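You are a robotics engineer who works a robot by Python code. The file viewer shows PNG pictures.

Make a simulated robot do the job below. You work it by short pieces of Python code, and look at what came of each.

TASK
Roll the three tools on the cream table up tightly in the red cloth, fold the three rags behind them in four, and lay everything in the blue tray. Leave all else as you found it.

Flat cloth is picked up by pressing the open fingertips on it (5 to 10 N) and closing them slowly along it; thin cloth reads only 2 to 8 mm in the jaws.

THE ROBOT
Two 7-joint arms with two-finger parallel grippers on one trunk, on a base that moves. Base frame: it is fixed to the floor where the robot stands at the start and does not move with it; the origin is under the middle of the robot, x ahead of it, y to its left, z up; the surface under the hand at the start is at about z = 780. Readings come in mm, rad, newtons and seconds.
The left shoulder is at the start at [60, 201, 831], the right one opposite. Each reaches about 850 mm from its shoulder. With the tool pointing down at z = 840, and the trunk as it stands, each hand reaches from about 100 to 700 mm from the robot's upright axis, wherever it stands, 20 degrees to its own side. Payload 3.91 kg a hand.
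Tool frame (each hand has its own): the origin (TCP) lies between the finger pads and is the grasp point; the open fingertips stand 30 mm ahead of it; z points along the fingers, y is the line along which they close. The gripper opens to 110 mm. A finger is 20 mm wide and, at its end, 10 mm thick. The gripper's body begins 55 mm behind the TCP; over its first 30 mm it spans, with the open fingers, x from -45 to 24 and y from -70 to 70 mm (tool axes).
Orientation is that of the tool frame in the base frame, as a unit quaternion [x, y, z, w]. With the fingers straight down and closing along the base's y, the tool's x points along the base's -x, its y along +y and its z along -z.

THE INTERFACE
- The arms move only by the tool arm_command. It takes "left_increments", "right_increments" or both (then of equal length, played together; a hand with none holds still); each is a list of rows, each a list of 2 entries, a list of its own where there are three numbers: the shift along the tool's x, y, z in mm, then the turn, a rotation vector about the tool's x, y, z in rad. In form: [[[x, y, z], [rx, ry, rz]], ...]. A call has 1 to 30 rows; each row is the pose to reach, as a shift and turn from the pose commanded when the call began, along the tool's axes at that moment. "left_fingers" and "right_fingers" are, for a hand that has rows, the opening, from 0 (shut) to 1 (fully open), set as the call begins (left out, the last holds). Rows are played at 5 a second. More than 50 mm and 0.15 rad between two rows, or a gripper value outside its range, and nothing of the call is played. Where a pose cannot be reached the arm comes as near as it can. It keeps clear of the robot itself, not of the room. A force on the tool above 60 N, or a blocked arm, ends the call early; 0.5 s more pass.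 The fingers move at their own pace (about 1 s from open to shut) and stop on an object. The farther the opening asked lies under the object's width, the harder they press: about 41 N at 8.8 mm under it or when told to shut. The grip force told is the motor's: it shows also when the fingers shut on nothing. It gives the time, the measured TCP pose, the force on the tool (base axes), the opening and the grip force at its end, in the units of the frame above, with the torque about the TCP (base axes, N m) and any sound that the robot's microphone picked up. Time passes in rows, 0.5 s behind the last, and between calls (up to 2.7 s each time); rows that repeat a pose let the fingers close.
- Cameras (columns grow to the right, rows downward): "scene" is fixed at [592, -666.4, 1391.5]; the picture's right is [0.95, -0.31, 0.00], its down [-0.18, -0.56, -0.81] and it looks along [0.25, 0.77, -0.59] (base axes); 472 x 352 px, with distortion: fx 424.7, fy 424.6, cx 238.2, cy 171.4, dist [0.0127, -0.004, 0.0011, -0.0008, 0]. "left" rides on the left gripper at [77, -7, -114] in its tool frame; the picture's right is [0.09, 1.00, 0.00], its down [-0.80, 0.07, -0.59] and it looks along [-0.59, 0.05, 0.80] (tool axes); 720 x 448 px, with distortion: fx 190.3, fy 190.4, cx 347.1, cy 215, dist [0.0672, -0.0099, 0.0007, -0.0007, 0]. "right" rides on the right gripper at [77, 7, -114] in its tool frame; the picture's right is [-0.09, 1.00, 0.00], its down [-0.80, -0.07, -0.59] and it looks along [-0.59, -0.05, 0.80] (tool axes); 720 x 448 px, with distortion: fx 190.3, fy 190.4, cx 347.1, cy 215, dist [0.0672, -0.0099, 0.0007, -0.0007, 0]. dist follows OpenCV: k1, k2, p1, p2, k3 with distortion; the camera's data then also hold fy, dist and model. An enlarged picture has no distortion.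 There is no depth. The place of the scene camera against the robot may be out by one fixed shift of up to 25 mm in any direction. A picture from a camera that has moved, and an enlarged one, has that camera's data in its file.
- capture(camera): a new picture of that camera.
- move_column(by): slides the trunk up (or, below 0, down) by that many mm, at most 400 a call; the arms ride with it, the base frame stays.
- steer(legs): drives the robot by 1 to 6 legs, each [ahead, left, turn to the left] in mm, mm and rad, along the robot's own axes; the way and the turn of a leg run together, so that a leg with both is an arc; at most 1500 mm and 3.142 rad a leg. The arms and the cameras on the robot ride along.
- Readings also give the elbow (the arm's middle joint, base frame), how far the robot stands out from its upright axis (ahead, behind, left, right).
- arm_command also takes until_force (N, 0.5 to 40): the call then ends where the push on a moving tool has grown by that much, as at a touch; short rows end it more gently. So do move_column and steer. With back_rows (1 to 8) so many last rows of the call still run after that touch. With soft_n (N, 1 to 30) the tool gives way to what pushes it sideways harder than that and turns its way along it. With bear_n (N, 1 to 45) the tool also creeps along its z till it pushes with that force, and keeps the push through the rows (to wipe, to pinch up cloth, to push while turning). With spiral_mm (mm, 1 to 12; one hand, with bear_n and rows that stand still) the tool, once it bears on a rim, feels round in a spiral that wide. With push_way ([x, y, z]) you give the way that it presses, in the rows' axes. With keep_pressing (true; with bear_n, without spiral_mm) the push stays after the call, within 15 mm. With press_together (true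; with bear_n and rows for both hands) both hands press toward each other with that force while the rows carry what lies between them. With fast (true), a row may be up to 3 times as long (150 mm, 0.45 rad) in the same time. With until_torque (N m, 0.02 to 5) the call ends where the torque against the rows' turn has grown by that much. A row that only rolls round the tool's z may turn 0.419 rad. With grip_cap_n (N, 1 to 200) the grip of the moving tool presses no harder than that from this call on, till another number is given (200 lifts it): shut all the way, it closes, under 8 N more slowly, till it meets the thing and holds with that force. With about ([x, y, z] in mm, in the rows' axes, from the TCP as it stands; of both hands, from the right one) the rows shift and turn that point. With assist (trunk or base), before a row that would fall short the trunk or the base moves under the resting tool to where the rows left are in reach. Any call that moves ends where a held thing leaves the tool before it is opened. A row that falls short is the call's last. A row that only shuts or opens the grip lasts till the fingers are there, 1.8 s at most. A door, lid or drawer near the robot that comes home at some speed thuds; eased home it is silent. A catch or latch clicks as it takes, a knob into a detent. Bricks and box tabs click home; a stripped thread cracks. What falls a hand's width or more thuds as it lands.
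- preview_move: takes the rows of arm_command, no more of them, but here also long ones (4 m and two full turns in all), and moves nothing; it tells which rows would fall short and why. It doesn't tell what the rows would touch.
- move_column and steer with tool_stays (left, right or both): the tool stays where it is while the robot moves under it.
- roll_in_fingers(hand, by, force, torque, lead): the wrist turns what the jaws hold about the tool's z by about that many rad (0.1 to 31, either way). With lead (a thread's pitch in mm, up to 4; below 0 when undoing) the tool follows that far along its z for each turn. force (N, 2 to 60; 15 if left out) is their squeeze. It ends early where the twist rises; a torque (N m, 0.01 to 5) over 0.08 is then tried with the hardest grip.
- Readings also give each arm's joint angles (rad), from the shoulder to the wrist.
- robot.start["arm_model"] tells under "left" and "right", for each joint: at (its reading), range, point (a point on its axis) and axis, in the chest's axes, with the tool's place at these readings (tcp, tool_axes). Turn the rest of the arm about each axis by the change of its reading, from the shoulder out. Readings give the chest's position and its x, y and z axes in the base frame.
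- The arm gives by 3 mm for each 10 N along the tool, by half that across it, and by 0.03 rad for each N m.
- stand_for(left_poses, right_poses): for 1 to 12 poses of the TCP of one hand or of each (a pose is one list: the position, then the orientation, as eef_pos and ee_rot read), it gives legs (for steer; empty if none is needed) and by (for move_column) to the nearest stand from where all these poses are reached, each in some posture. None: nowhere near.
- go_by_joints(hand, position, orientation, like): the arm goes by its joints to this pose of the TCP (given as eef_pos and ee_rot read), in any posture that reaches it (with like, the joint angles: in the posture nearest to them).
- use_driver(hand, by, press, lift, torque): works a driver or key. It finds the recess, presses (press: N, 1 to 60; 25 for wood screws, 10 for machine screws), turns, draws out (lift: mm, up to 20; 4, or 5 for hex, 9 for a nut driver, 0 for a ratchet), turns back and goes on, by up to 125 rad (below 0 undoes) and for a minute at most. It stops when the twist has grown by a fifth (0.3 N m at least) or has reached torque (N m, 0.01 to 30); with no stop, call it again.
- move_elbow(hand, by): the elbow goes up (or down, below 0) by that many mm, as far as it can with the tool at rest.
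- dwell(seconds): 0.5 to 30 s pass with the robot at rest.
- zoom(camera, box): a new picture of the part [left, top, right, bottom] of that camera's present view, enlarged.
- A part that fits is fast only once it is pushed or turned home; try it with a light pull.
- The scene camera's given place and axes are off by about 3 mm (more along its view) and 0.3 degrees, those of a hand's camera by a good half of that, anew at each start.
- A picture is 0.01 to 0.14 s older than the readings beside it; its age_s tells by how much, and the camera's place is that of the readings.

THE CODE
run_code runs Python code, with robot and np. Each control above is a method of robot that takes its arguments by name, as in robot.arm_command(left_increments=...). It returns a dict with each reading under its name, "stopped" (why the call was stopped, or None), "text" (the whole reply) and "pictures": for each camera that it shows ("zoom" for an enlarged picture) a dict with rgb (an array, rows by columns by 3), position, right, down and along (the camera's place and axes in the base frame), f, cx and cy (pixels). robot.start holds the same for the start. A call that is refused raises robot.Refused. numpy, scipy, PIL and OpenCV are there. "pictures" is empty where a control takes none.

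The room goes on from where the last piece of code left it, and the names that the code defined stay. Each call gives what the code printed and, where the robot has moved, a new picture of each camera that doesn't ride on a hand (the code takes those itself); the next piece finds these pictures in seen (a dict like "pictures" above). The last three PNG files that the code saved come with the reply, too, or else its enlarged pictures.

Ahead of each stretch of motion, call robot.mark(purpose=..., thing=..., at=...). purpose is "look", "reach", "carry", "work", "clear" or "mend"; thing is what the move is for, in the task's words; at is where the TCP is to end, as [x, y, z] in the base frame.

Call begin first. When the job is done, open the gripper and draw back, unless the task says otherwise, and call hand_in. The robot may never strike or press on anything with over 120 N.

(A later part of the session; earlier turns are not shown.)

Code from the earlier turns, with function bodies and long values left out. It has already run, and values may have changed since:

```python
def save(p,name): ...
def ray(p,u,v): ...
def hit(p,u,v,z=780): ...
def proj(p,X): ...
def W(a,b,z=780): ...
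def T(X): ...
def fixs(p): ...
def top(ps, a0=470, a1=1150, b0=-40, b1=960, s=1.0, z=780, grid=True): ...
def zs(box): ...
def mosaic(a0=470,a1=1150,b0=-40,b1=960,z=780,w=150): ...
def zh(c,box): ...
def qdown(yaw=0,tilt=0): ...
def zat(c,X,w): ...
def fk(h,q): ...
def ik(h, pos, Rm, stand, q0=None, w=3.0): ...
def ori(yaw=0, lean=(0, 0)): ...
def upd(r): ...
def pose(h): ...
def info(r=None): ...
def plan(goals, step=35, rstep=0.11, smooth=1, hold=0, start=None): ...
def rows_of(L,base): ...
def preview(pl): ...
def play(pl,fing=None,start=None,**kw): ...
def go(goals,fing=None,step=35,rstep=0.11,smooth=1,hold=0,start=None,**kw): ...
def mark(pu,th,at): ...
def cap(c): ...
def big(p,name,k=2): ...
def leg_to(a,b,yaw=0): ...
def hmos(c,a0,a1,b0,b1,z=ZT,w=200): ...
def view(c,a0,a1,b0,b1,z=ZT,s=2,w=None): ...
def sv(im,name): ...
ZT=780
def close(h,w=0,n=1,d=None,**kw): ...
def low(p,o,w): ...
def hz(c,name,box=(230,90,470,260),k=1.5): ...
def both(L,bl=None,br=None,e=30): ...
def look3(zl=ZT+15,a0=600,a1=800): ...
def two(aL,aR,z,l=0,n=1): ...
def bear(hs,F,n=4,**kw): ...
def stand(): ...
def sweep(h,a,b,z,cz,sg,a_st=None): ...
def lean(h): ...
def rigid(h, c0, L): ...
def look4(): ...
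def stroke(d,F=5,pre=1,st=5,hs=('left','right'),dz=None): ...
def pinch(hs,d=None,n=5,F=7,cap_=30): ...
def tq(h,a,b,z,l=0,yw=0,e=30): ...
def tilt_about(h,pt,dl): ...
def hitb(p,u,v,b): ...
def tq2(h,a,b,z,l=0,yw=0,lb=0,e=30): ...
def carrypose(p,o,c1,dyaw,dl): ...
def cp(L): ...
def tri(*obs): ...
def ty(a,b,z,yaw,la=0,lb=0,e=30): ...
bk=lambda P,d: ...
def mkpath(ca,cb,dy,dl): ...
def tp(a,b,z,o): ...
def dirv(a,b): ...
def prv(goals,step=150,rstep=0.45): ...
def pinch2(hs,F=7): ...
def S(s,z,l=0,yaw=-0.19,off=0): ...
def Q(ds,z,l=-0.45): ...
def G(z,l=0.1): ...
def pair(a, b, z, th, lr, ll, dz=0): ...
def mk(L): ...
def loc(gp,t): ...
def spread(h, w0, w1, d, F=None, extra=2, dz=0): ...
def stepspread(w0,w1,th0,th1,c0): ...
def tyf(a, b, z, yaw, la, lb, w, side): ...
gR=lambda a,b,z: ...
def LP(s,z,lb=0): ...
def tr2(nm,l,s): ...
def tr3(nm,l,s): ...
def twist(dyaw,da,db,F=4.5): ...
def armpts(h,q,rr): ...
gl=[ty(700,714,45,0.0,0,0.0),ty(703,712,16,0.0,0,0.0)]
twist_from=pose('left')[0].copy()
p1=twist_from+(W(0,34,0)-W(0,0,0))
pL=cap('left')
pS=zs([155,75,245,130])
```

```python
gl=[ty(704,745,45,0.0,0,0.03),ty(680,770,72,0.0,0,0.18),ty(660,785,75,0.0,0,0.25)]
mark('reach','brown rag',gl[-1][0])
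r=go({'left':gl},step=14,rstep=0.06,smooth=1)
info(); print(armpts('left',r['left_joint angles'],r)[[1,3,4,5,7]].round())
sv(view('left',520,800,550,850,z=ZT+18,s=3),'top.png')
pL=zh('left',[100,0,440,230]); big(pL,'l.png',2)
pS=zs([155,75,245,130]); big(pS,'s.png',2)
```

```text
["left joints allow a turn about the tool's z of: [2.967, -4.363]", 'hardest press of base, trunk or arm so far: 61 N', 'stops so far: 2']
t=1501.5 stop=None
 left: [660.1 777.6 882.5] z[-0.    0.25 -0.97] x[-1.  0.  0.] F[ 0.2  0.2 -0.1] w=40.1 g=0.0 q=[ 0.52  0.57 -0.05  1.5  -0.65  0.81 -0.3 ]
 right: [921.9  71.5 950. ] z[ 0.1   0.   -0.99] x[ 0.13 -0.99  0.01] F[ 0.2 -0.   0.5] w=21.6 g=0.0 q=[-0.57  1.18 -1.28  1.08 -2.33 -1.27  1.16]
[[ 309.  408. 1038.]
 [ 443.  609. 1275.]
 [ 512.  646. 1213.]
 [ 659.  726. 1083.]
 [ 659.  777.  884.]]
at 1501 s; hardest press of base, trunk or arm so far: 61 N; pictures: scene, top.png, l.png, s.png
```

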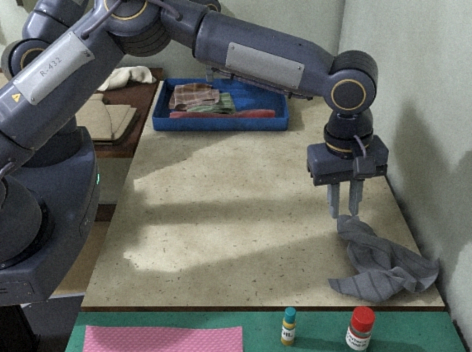

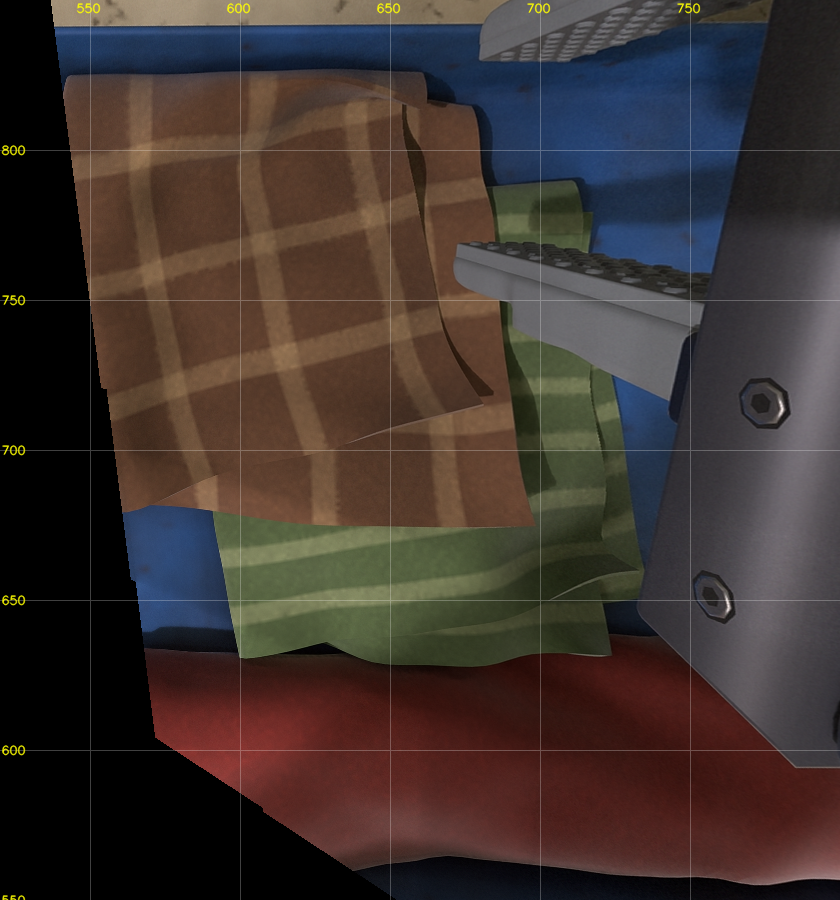

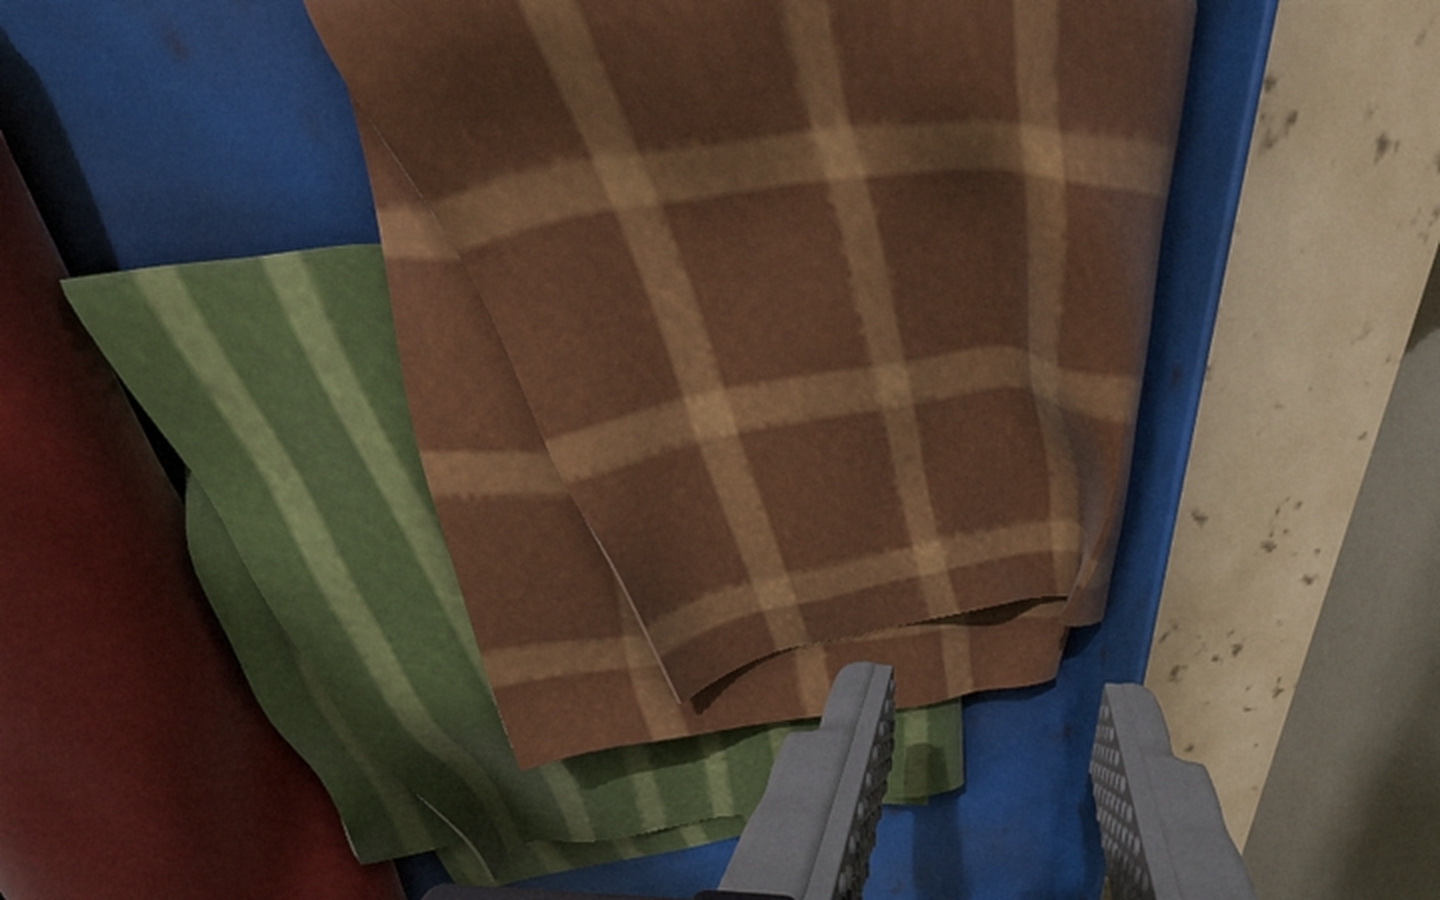

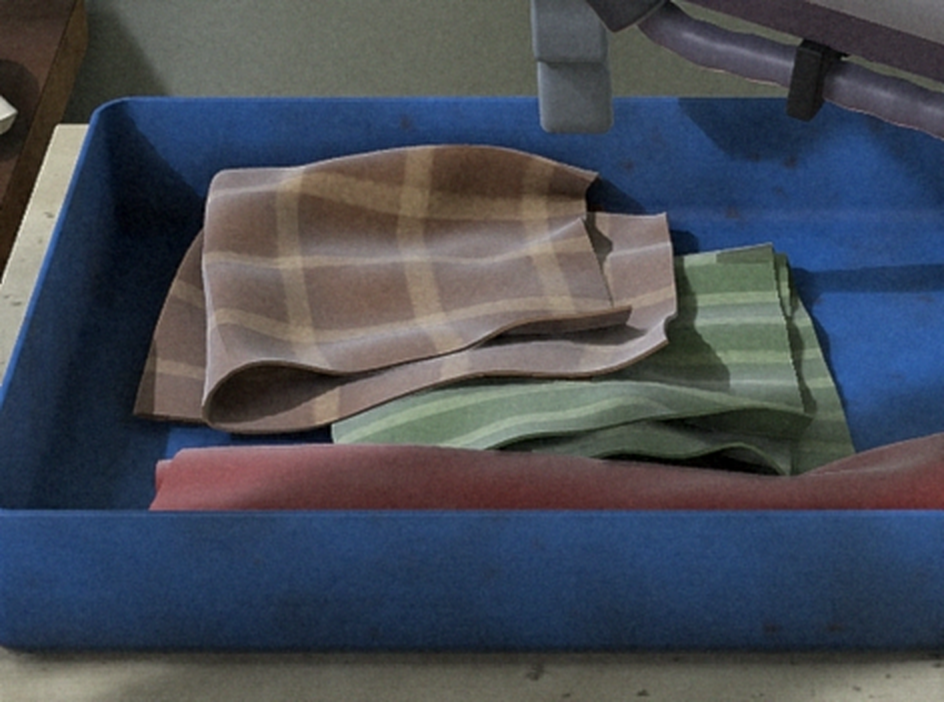

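```python
pR=zh('right',[200,50,390,220]); big(pR,'r.png',2)
pS=zs([320,205,450,310]); big(pS,'s.png',2)
sv(view('scene',870,1150,-40,260,z=ZT+10,s=3),'top.png')
```

```text
at 1501 s; hardest press of base, trunk or arm so far: 61 N; pictures: r.png, s.png, top.png
```

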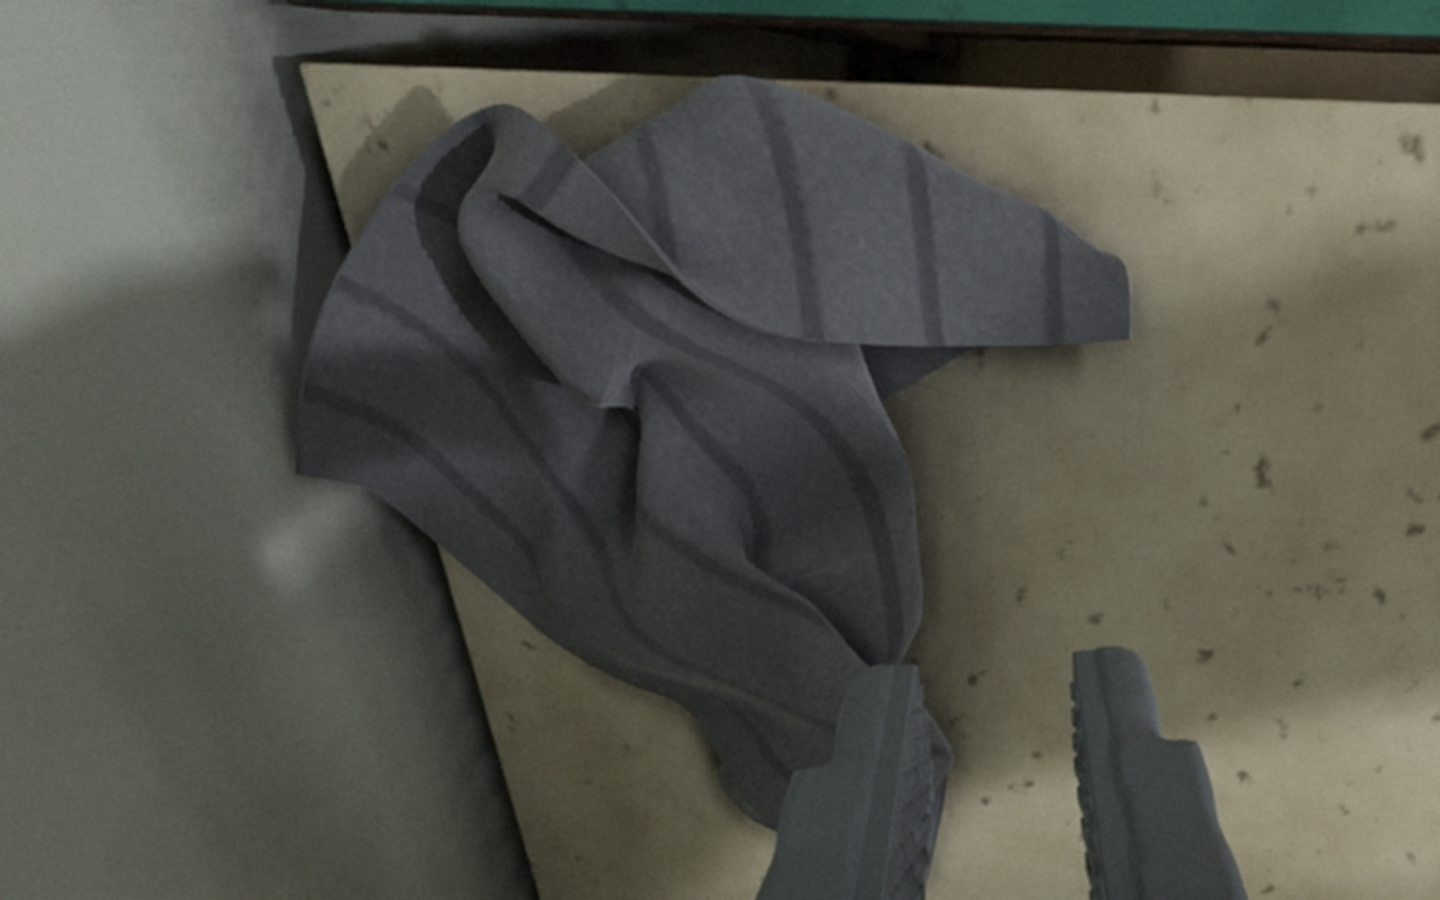

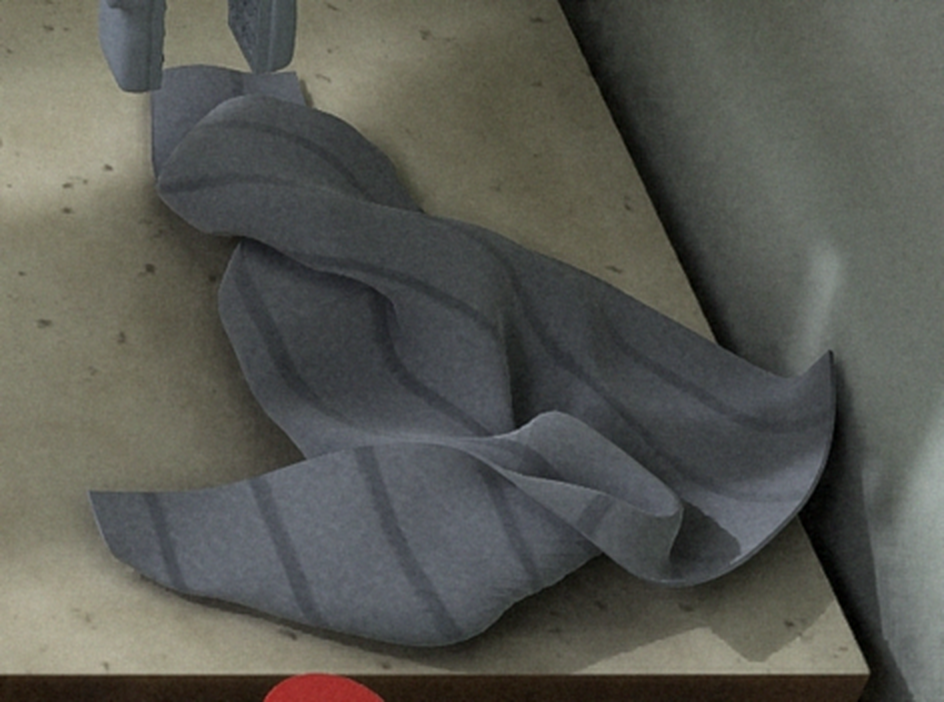

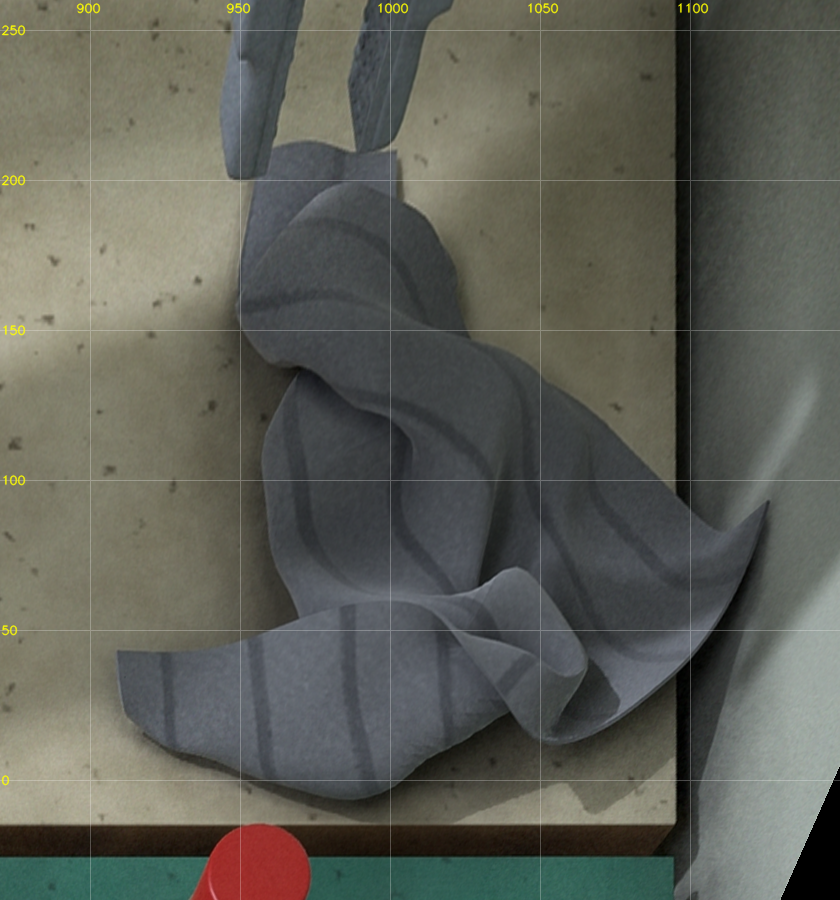

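```python
def tr4(nm,l,s): 
    print(nm, tri((pR,l[0]/2,l[1]/2),(pS,s[0]/2,s[1]/2)))
tr4('C1',(1130,338),(90,491))
tr4('hem s9',(1053,341),(153,492))
tr4('hem s8',(935,344),(258,482))
tr4('hem s7',(813,340),(363,447))
tr4('fold side',(1122,260),(110,555))
tr4('fold s9',(1047,210),(182,592))
tr4('fold s8',(913,145),(315,622))
tr4('C2',(297,472),(831,352))
tr4('apex',(495,105),(680,585))
gl=[ty(925,50,60,np.pi,0.05,0),ty(925,36,7,np.pi,0.05,0),ty(900,45,40,np.pi,0.05),ty(690,110,50,np.pi+0.3,0.2),ty(760,100,150,1.5*np.pi,0),ty(840,100,320,1.5*np.pi,0),ty(680,100,130,1.5*np.pi,0.3),ty(750,100,115,1.5*np.pi,-0.2),ty(815,100,20,1.5*np.pi,-0.55)]
pl=plan({'right':gl},step=90,rstep=0.4,smooth=0); print(len(pl['right']))
r=preview(pl)
```

```text
C1 (array([908.1,  37.8,  16. ]), array([0.4, 0.4]))
hem s9 (array([925.8,  39.9,  13. ]), array([0.5, 0.5]))
hem s8 (array([953.5,  41.7,  15. ]), array([0.3, 0.3]))
hem s7 (array([978.2,  39.6,  31.4]), array([0.6, 0.6]))
fold side (array([911.7,  23.1,   8.3]), array([0.3, 0.3]))
fold s9 (array([929.6,  14.6,   4. ]), array([0.4, 0.4]))
fold s8 (array([960.5,   3.5,   6.4]), array([0.3, 0.3]))
C2 (array([1117.4,   79. ,   25.2]), array([0.9, 0.9]))
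apex (array([ 1.0471e+03, -2.0000e-01,  2.5300e+01]), array([1.5, 1.5]))
23
preview: every row is in reach
at 1501 s; hardest press of base, trunk or arm so far: 61 N; pictures: scene
```

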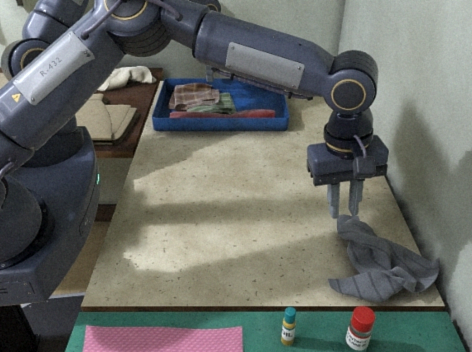

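```python
gl=[ty(690,720,125,0.0,0,0.15),ty(840,430,130,0.0,0.25,0.0),ty(975,205,45,-0.1,0.52,-0.12)]
pl=plan({'left':gl},step=38,rstep=0.1,smooth=2)
r=preview(pl)
if 'every row' in r['text']:
    mark('reach','grey rag',gl[-1][0])
    r=play(pl,fing={'left':4})
info()
sv(view('left',880,1130,0,300,z=ZT+3,s=3),'top.png')
pL=cap('left'); big(pL,'l.png',2)
```

```text
preview: every row is in reach
["left joints allow a turn about the tool's z of: [3.84, -2.967]", 'hardest press of base, trunk or arm so far: 61 N', 'stops so far: 2']
t=1507.4 stop=None
 left: [959.7 209.3 850.5] z[ 0.5  -0.11 -0.86] x[-0.86  0.07 -0.5 ] F[-0.1  0.1  0.3] w=4.2 g=0.2 q=[-0.38  1.26  0.04  0.98 -0.67  0.58  0.59]
 right: [922.   70.3 949.8] z[ 0.1   0.   -0.99] x[ 0.13 -0.99  0.01] F[0.2 0.2 0.5] w=21.6 g=0.0 q=[-0.57  1.18 -1.28  1.08 -2.33 -1.27  1.16]
at 1507 s; hardest press of base, trunk or arm so far: 61 N; pictures: scene, top.png, l.png
```

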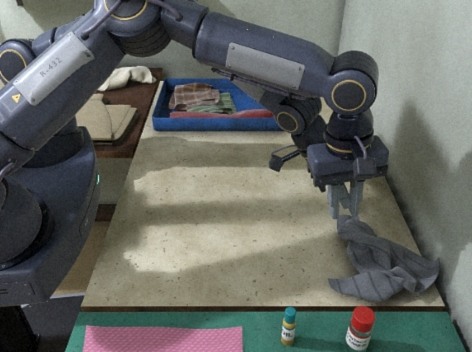

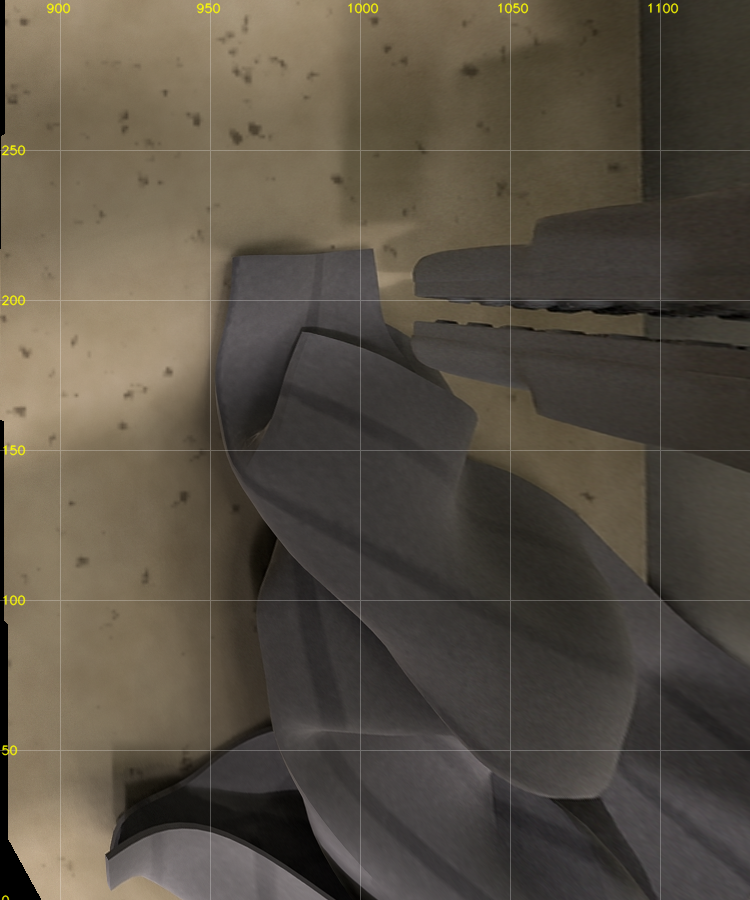

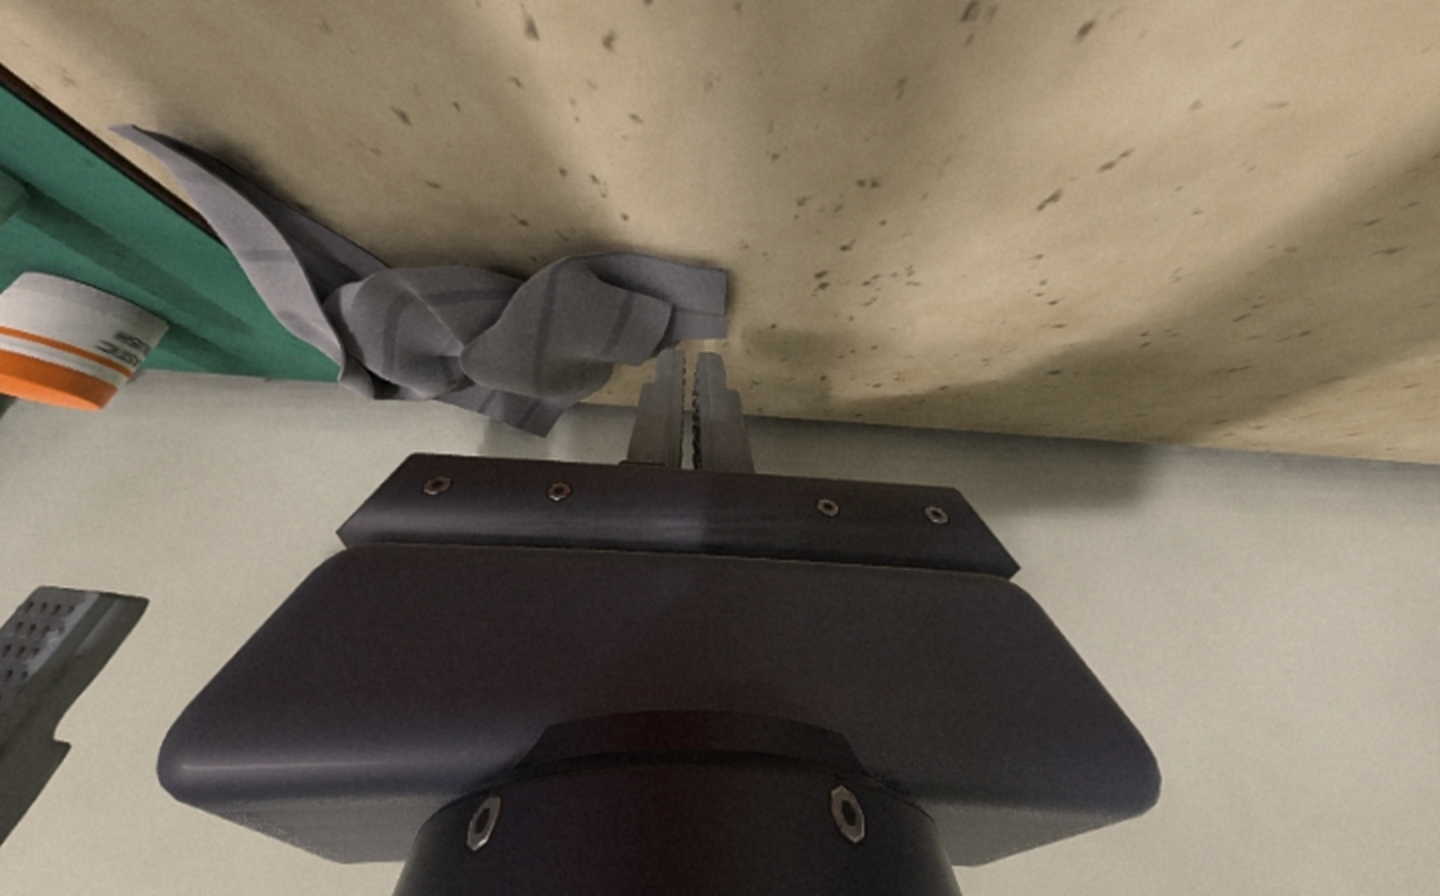

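```python
pL=zh('left',[205,105,385,225]); big(pL,'l.png',2)
pS=zs([325,205,405,265]); big(pS,'s.png',2)
pR=zh('right',[260,130,380,222]); big(pR,'r.png',2)
```

```text
at 1507 s; hardest press of base, trunk or arm so far: 61 N; pictures: l.png, s.png, r.png
```

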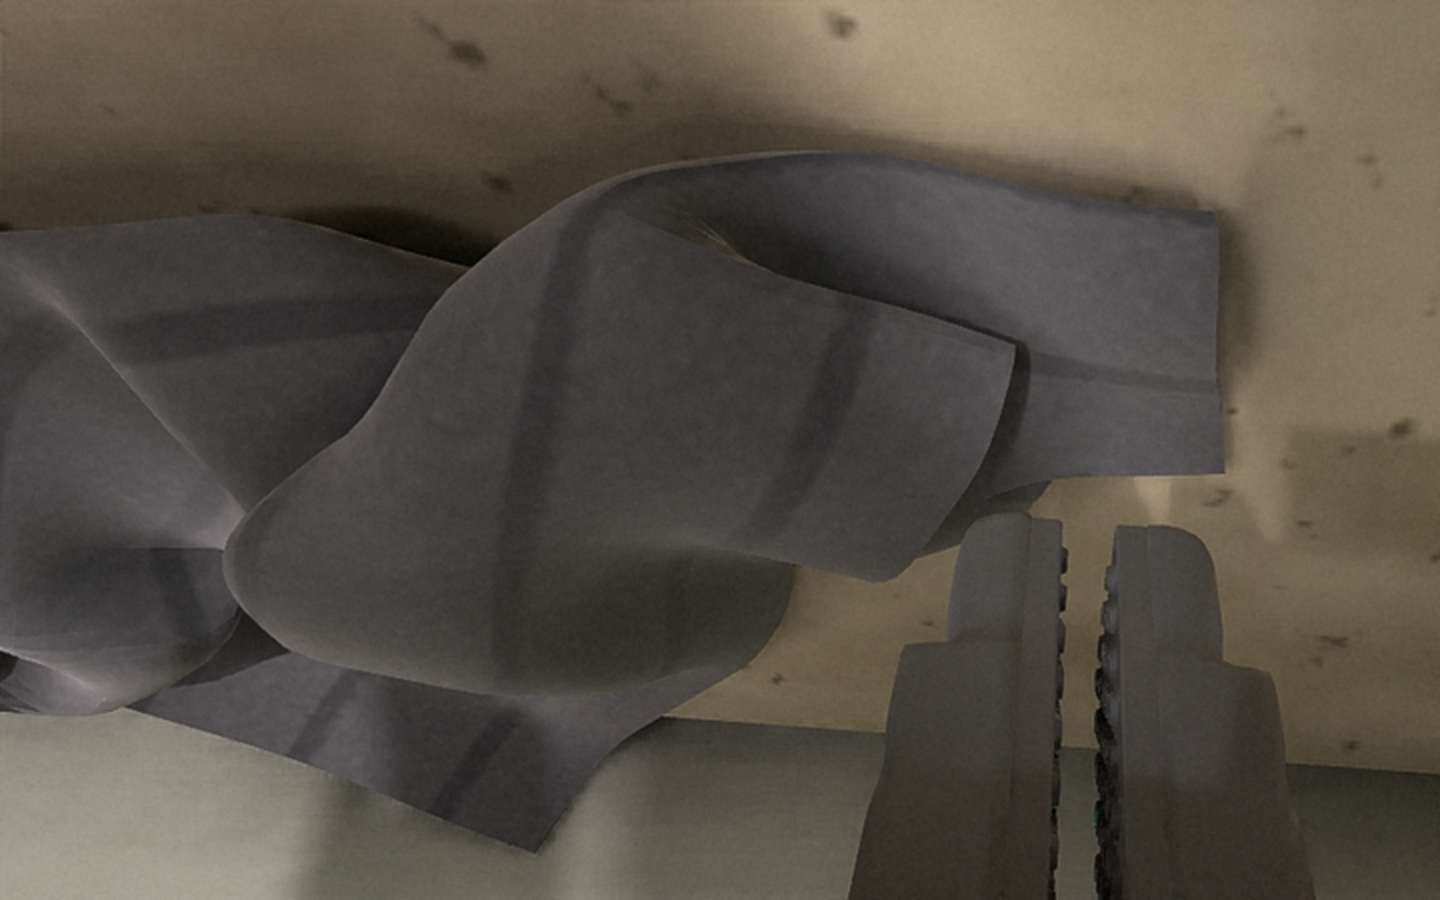

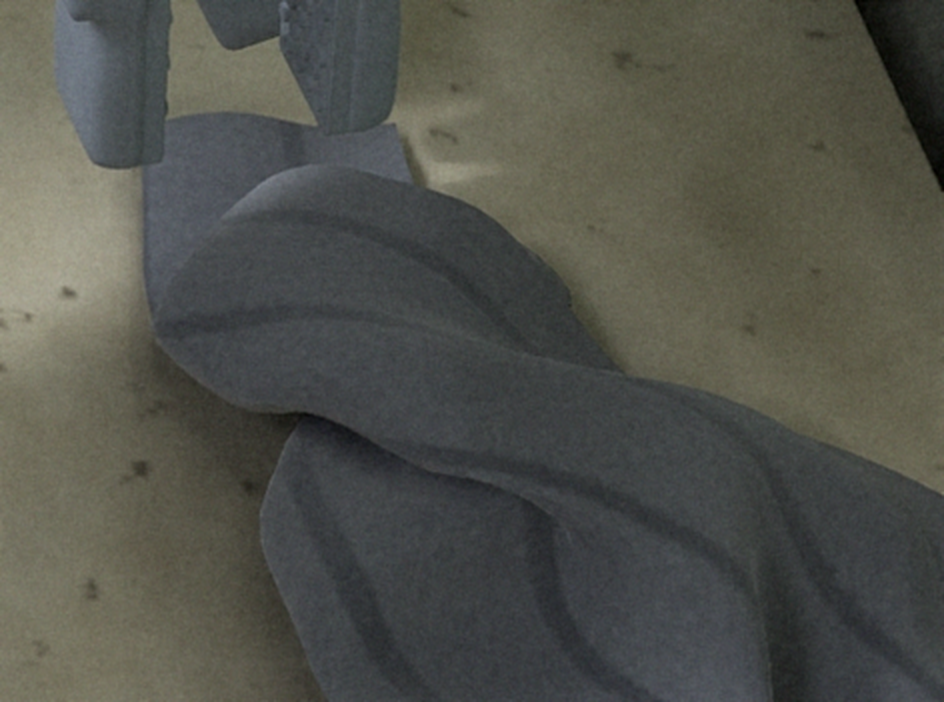

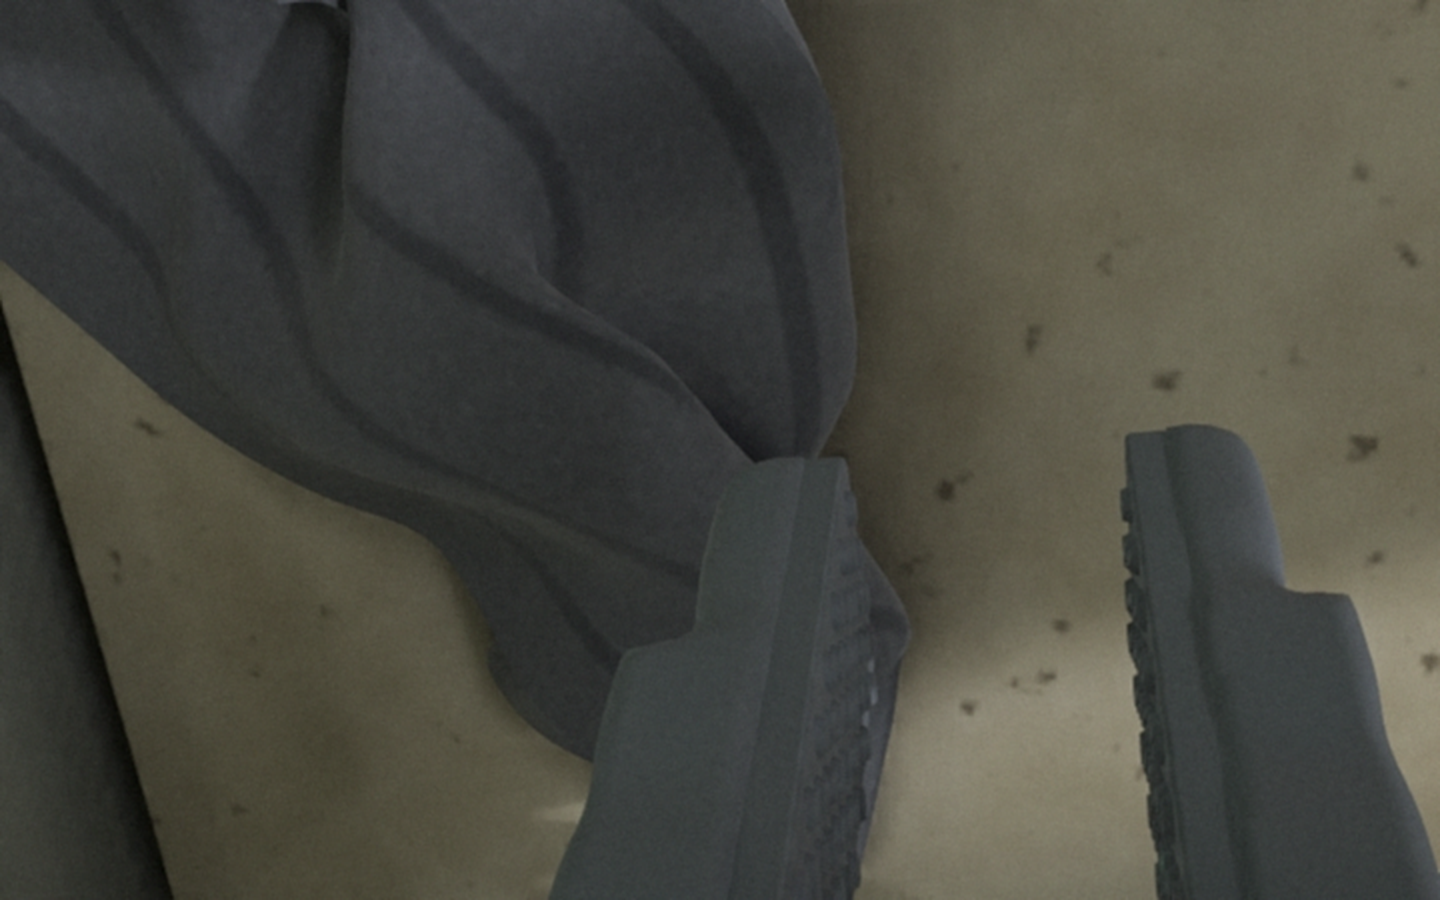

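```python
g=ty(997,206,12,-0.1,0.52,-0.12)
mark('reach','grey rag',g[0])
go({'left':[g]},step=14,smooth=0)
r=go({'left':[ty(997,206,0,-0.1,0.52,-0.12)]},step=4,smooth=0,until_force=3)
info()
p0,o0=pose('left')
p1=p0+(W(-90,85,0)-W(0,0,0))
mark('work','grey rag',p0+(W(-190,170,0)-W(0,0,0)))
r=play(plan({'left':[(p1,o0)]},step=14,smooth=1),bear_n=6,push_way=[float(x) for x in o0.inv().apply([0,0,-1])])
info()
pS=zs([270,160,450,310]); big(pS,'s.png',2)
pL=cap('left'); big(pL,'l.png',2)
```

```text
["left joints allow a turn about the tool's z of: [3.665, -3.142]", 'hardest press of base, trunk or arm so far: 61 N', 'stops so far: 2']
STOPPED stopped in row 3 (left hand): the force on the tool changed by as much as was asked; the commanded pose now lies on the row's line, as far along as the tool got
["left joints allow a turn about the tool's z of: [3.665, -3.142]", 'hardest press of base, trunk or arm so far: 61 N', 'stops so far: 2', "stopped in row 3 (left hand): the force on the tool changed by as much as was asked; the commanded pose now lies on the row's line, as far along as the tool got"]
t=1509.5 stop=stopped in row 3 (left hand): the force on the tool changed by as much as was asked; the commanded pose now lies on the row's line, as far along as the tool got
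 left: [982.6 208.8 813.5] z[ 0.5  -0.11 -0.86] x[-0.86  0.07 -0.51] F[ 0.  -0.1  1. ] w=4.2 g=0.0 q=[-0.35  1.4   0.06  0.81 -0.66  0.59  0.52]
 right: [922.   70.3 949.7] z[ 0.1   0.   -0.99] x[ 0.13 -0.99  0.01] F[0.1 0.3 0.2] w=21.6 g=0.1 q=[-0.57  1.18 -1.28  1.08 -2.33 -1.27  1.16]
["left joints allow a turn about the tool's z of: [4.014, -3.665]", 'hardest press of base, trunk or arm so far: 61 N', 'stops so far: 2']
t=1512.1 stop=None
 left: [893.2 294.  813. ] z[ 0.5  -0.12 -0.86] x[-0.86  0.07 -0.51] F[ 1.  -0.9  5.8] w=4.2 g=0.1 q=[-0.34  1.09 -0.14  1.43 -0.72  0.22  0.67]
 right: [921.9  70.4 949.9] z[ 0.1   0.   -0.99] x[ 0.13 -0.99  0.01] F[0.2 0.2 0.7] w=21.6 g=0.2 q=[-0.57  1.18 -1.28  1.08 -2.33 -1.27  1.16]
at 1512 s; hardest press of base, trunk or arm so far: 61 N; pictures: scene, s.png, l.png
```

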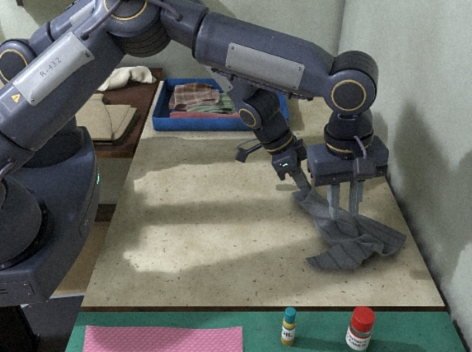

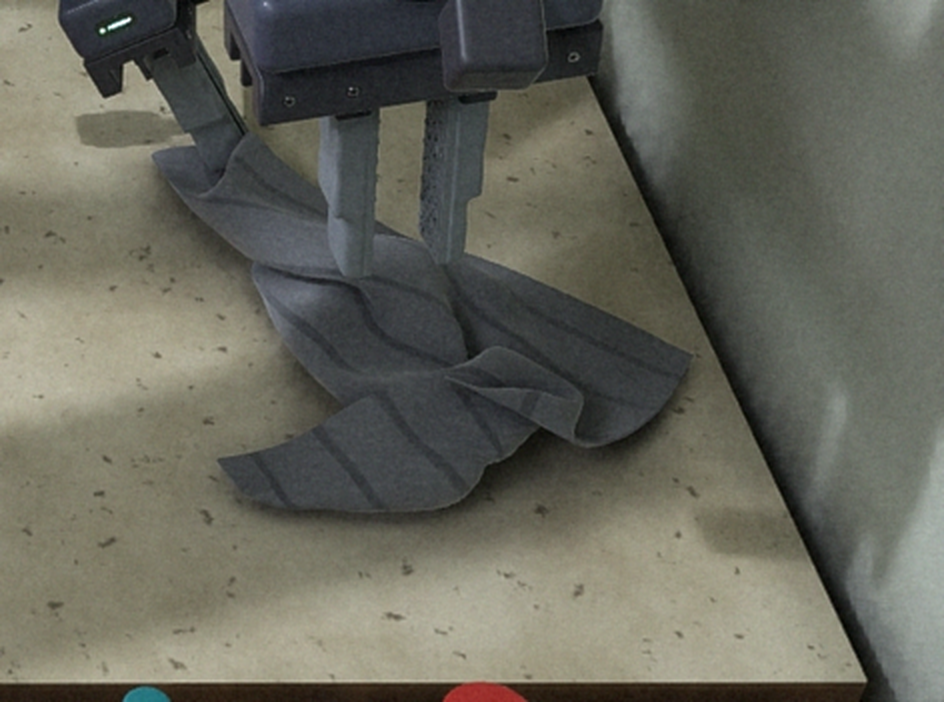

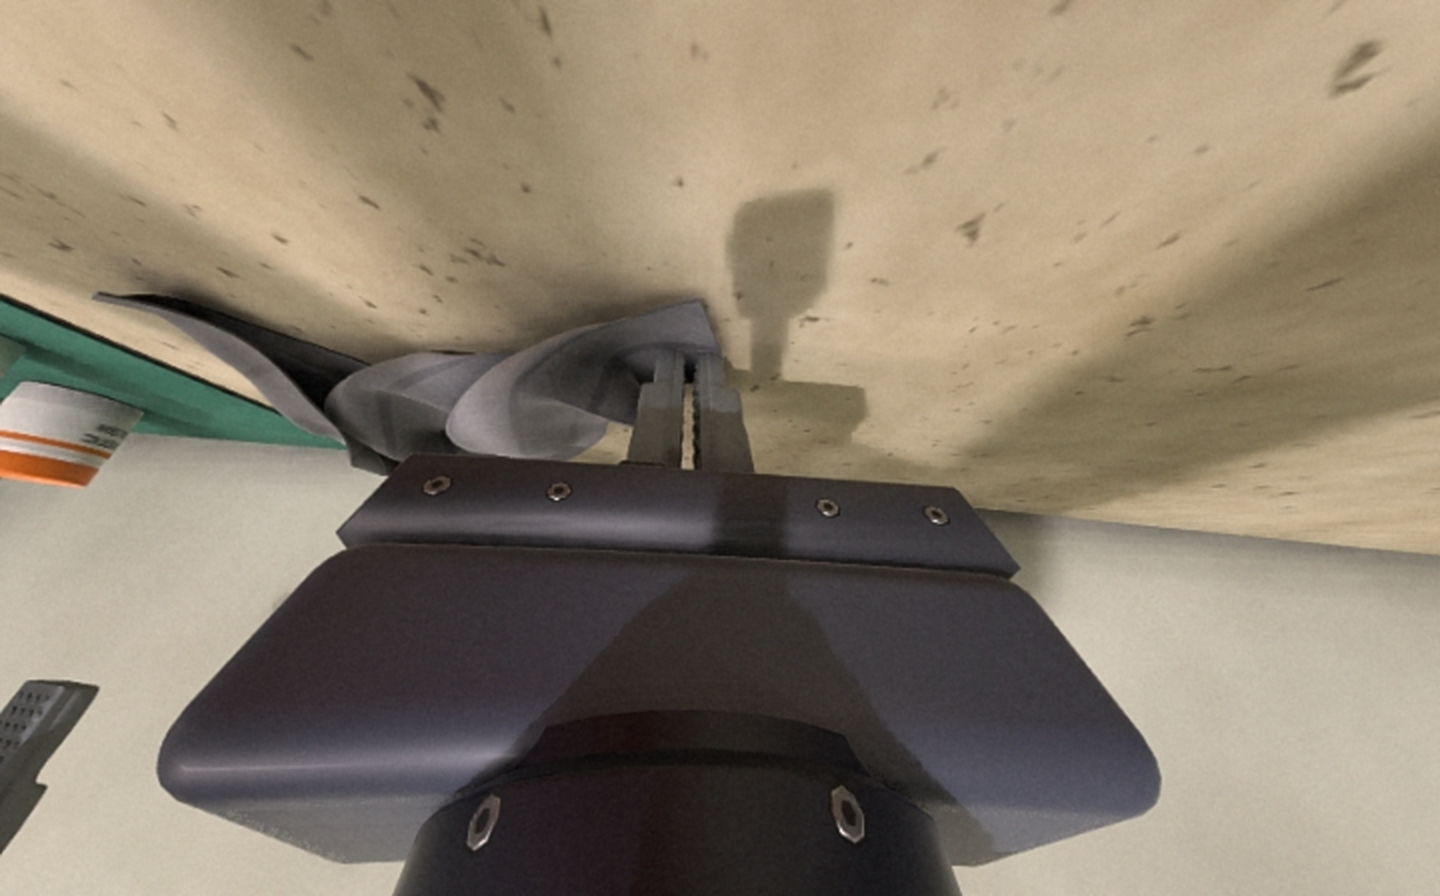

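```python
p0,o0=pose('left')
tip=T(p0+30*o0.apply([0,0,1])); print(tip)
g=ty(tip[0]-152,tip[1]+85,tip[2]-ZT-2.5,-0.1,0.25,-0.05)
mark('work','grey rag',g[0])
r=play(plan({'left':[g]},step=16,smooth=1),bear_n=6,push_way=[float(x) for x in o0.inv().apply([0,0,-1])])
info()
pS=zs([220,130,400,280]); big(pS,'s.png',2)
pL=zh('left',[200,90,420,230]); big(pL,'l.png',2)
sv(view('scene',680,980,100,430,z=ZT+10,s=2.5),'top.png')
```

```text
[908.20505089 290.56341594 787.26976845]
["left joints allow a turn about the tool's z of: [4.014, -4.014]", 'hardest press of base, trunk or arm so far: 61 N', 'stops so far: 2']
t=1515.2 stop=None
 left: [747.2 378.1 813.1] z[ 0.24 -0.05 -0.97] x[-0.96  0.09 -0.25] F[ 0.4 -0.6  4. ] w=4.2 g=0.0 q=[-0.22  0.82 -0.11  1.86 -0.7   0.34  0.55]
 right: [921.9  70.6 949.8] z[ 0.1   0.   -0.99] x[ 0.13 -0.99  0.01] F[0.2 0.2 0.5] w=21.6 g=0.0 q=[-0.57  1.18 -1.28  1.08 -2.33 -1.27  1.16]
at 1515 s; hardest press of base, trunk or arm so far: 61 N; pictures: scene, s.png, l.png, top.png
```

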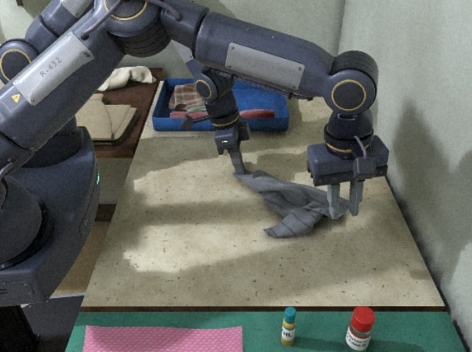

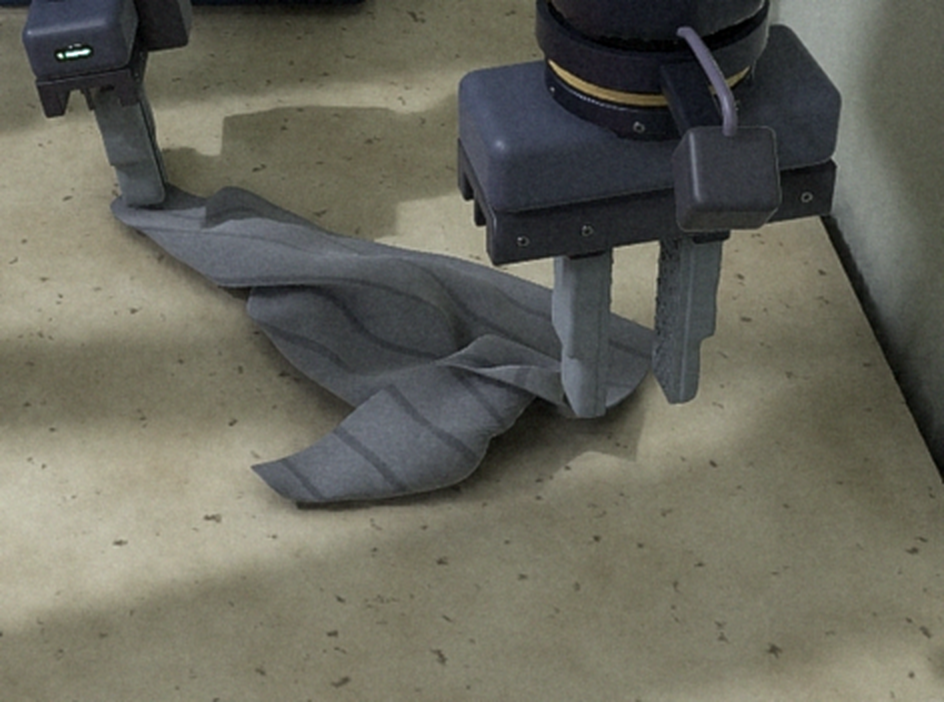

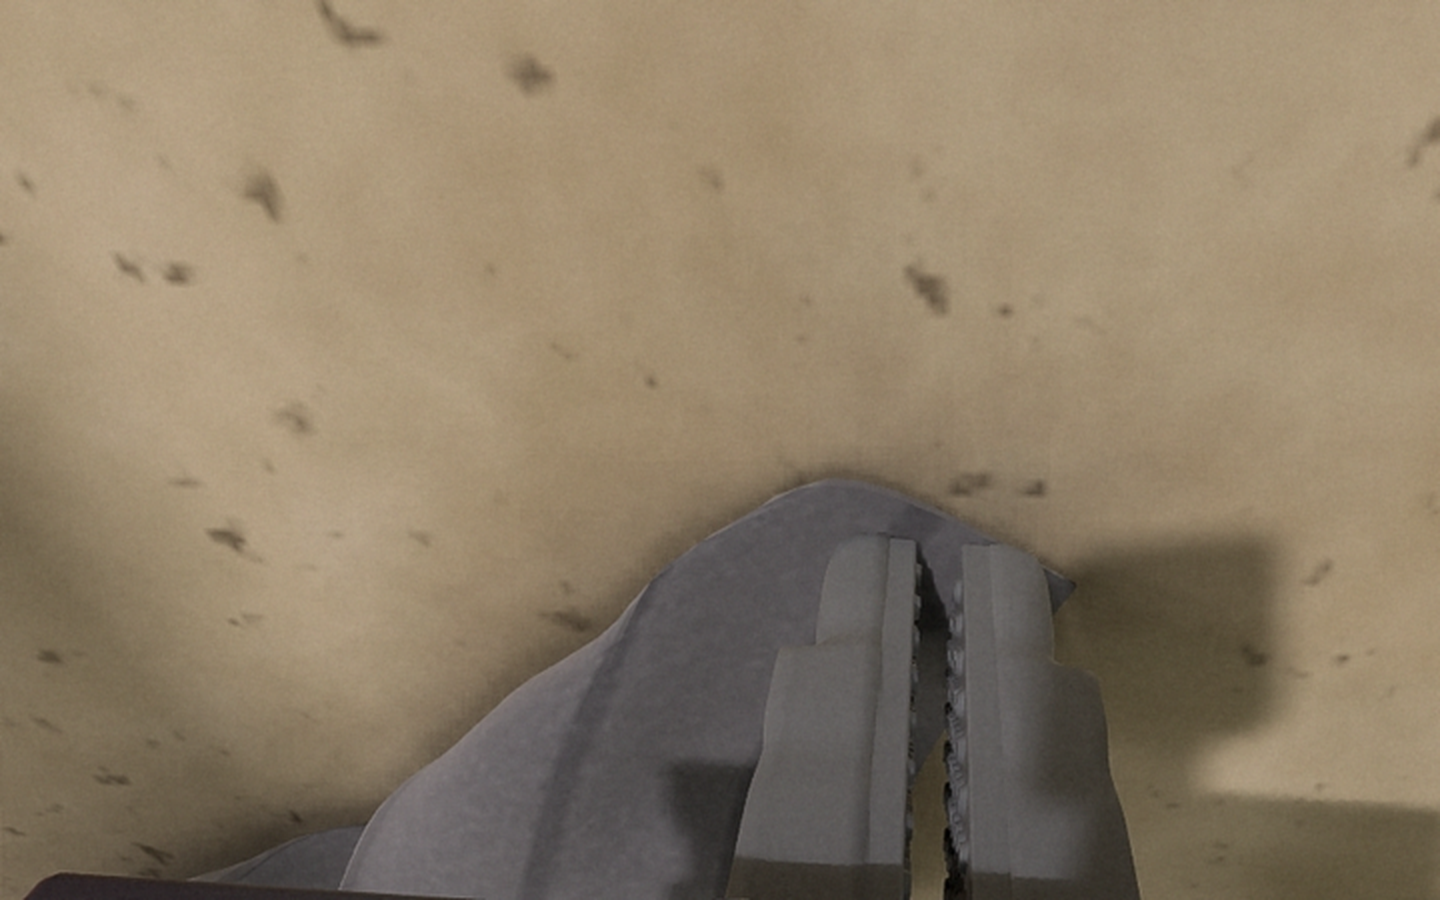

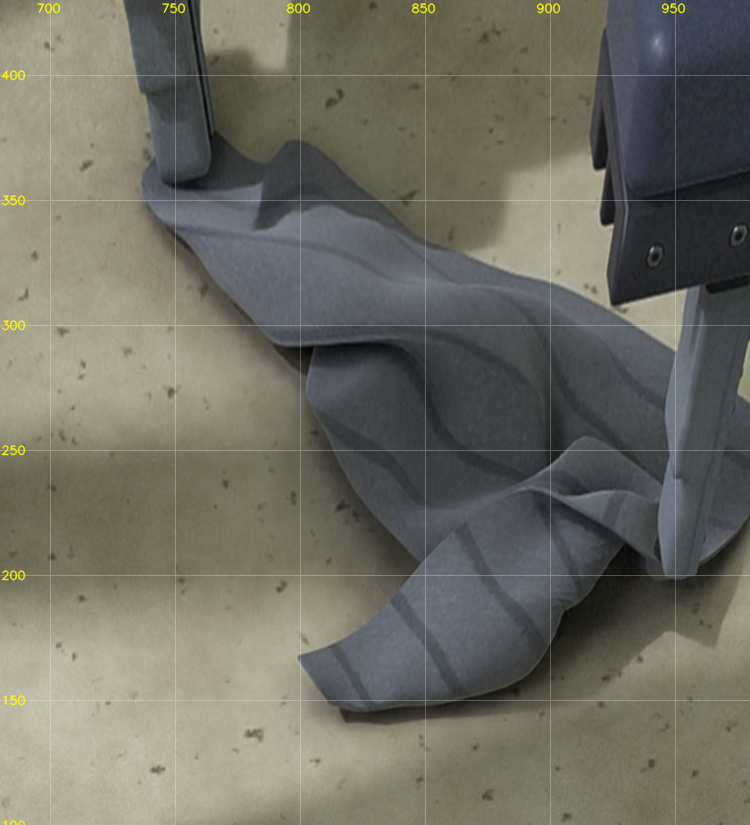

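```python
p0,o0=pose('left')
tip=T(p0+30*o0.apply([0,0,1])); print(tip)
g=ty(tip[0]-80,tip[1]-5,tip[2]-ZT-1,-0.1,0.12,-0.05)
mark('work','grey rag',g[0])
r=play(plan({'left':[g]},step=16,smooth=1),bear_n=6,push_way=[float(x) for x in o0.inv().apply([0,0,-1])])
info()
pS=zs([200,140,380,270]); big(pS,'s.png',2)
sv(view('scene',630,960,100,430,z=ZT+5,s=2.5),'top.png')
```

```text
[754.50483615 376.50402296 784.04010493]
["left joints allow a turn about the tool's z of: [4.014, -4.014]", 'hardest press of base, trunk or arm so far: 61 N', 'stops so far: 2']
t=1517.1 stop=None
 left: [670.3 373.8 812.7] z[ 0.12 -0.05 -0.99] x[-0.99  0.1  -0.12] F[0.5 0.2 1.3] w=4.2 g=0.1 q=[-0.26  0.74 -0.12  2.05 -0.68  0.36  0.56]
 right: [921.9  70.7 950. ] z[ 0.1   0.   -0.99] x[ 0.13 -0.99  0.01] F[ 0.2 -0.3  0.5] w=21.6 g=0.1 q=[-0.57  1.18 -1.28  1.08 -2.33 -1.27  1.16]
at 1517 s; hardest press of base, trunk or arm so far: 61 N; pictures: scene, s.png, top.png
```

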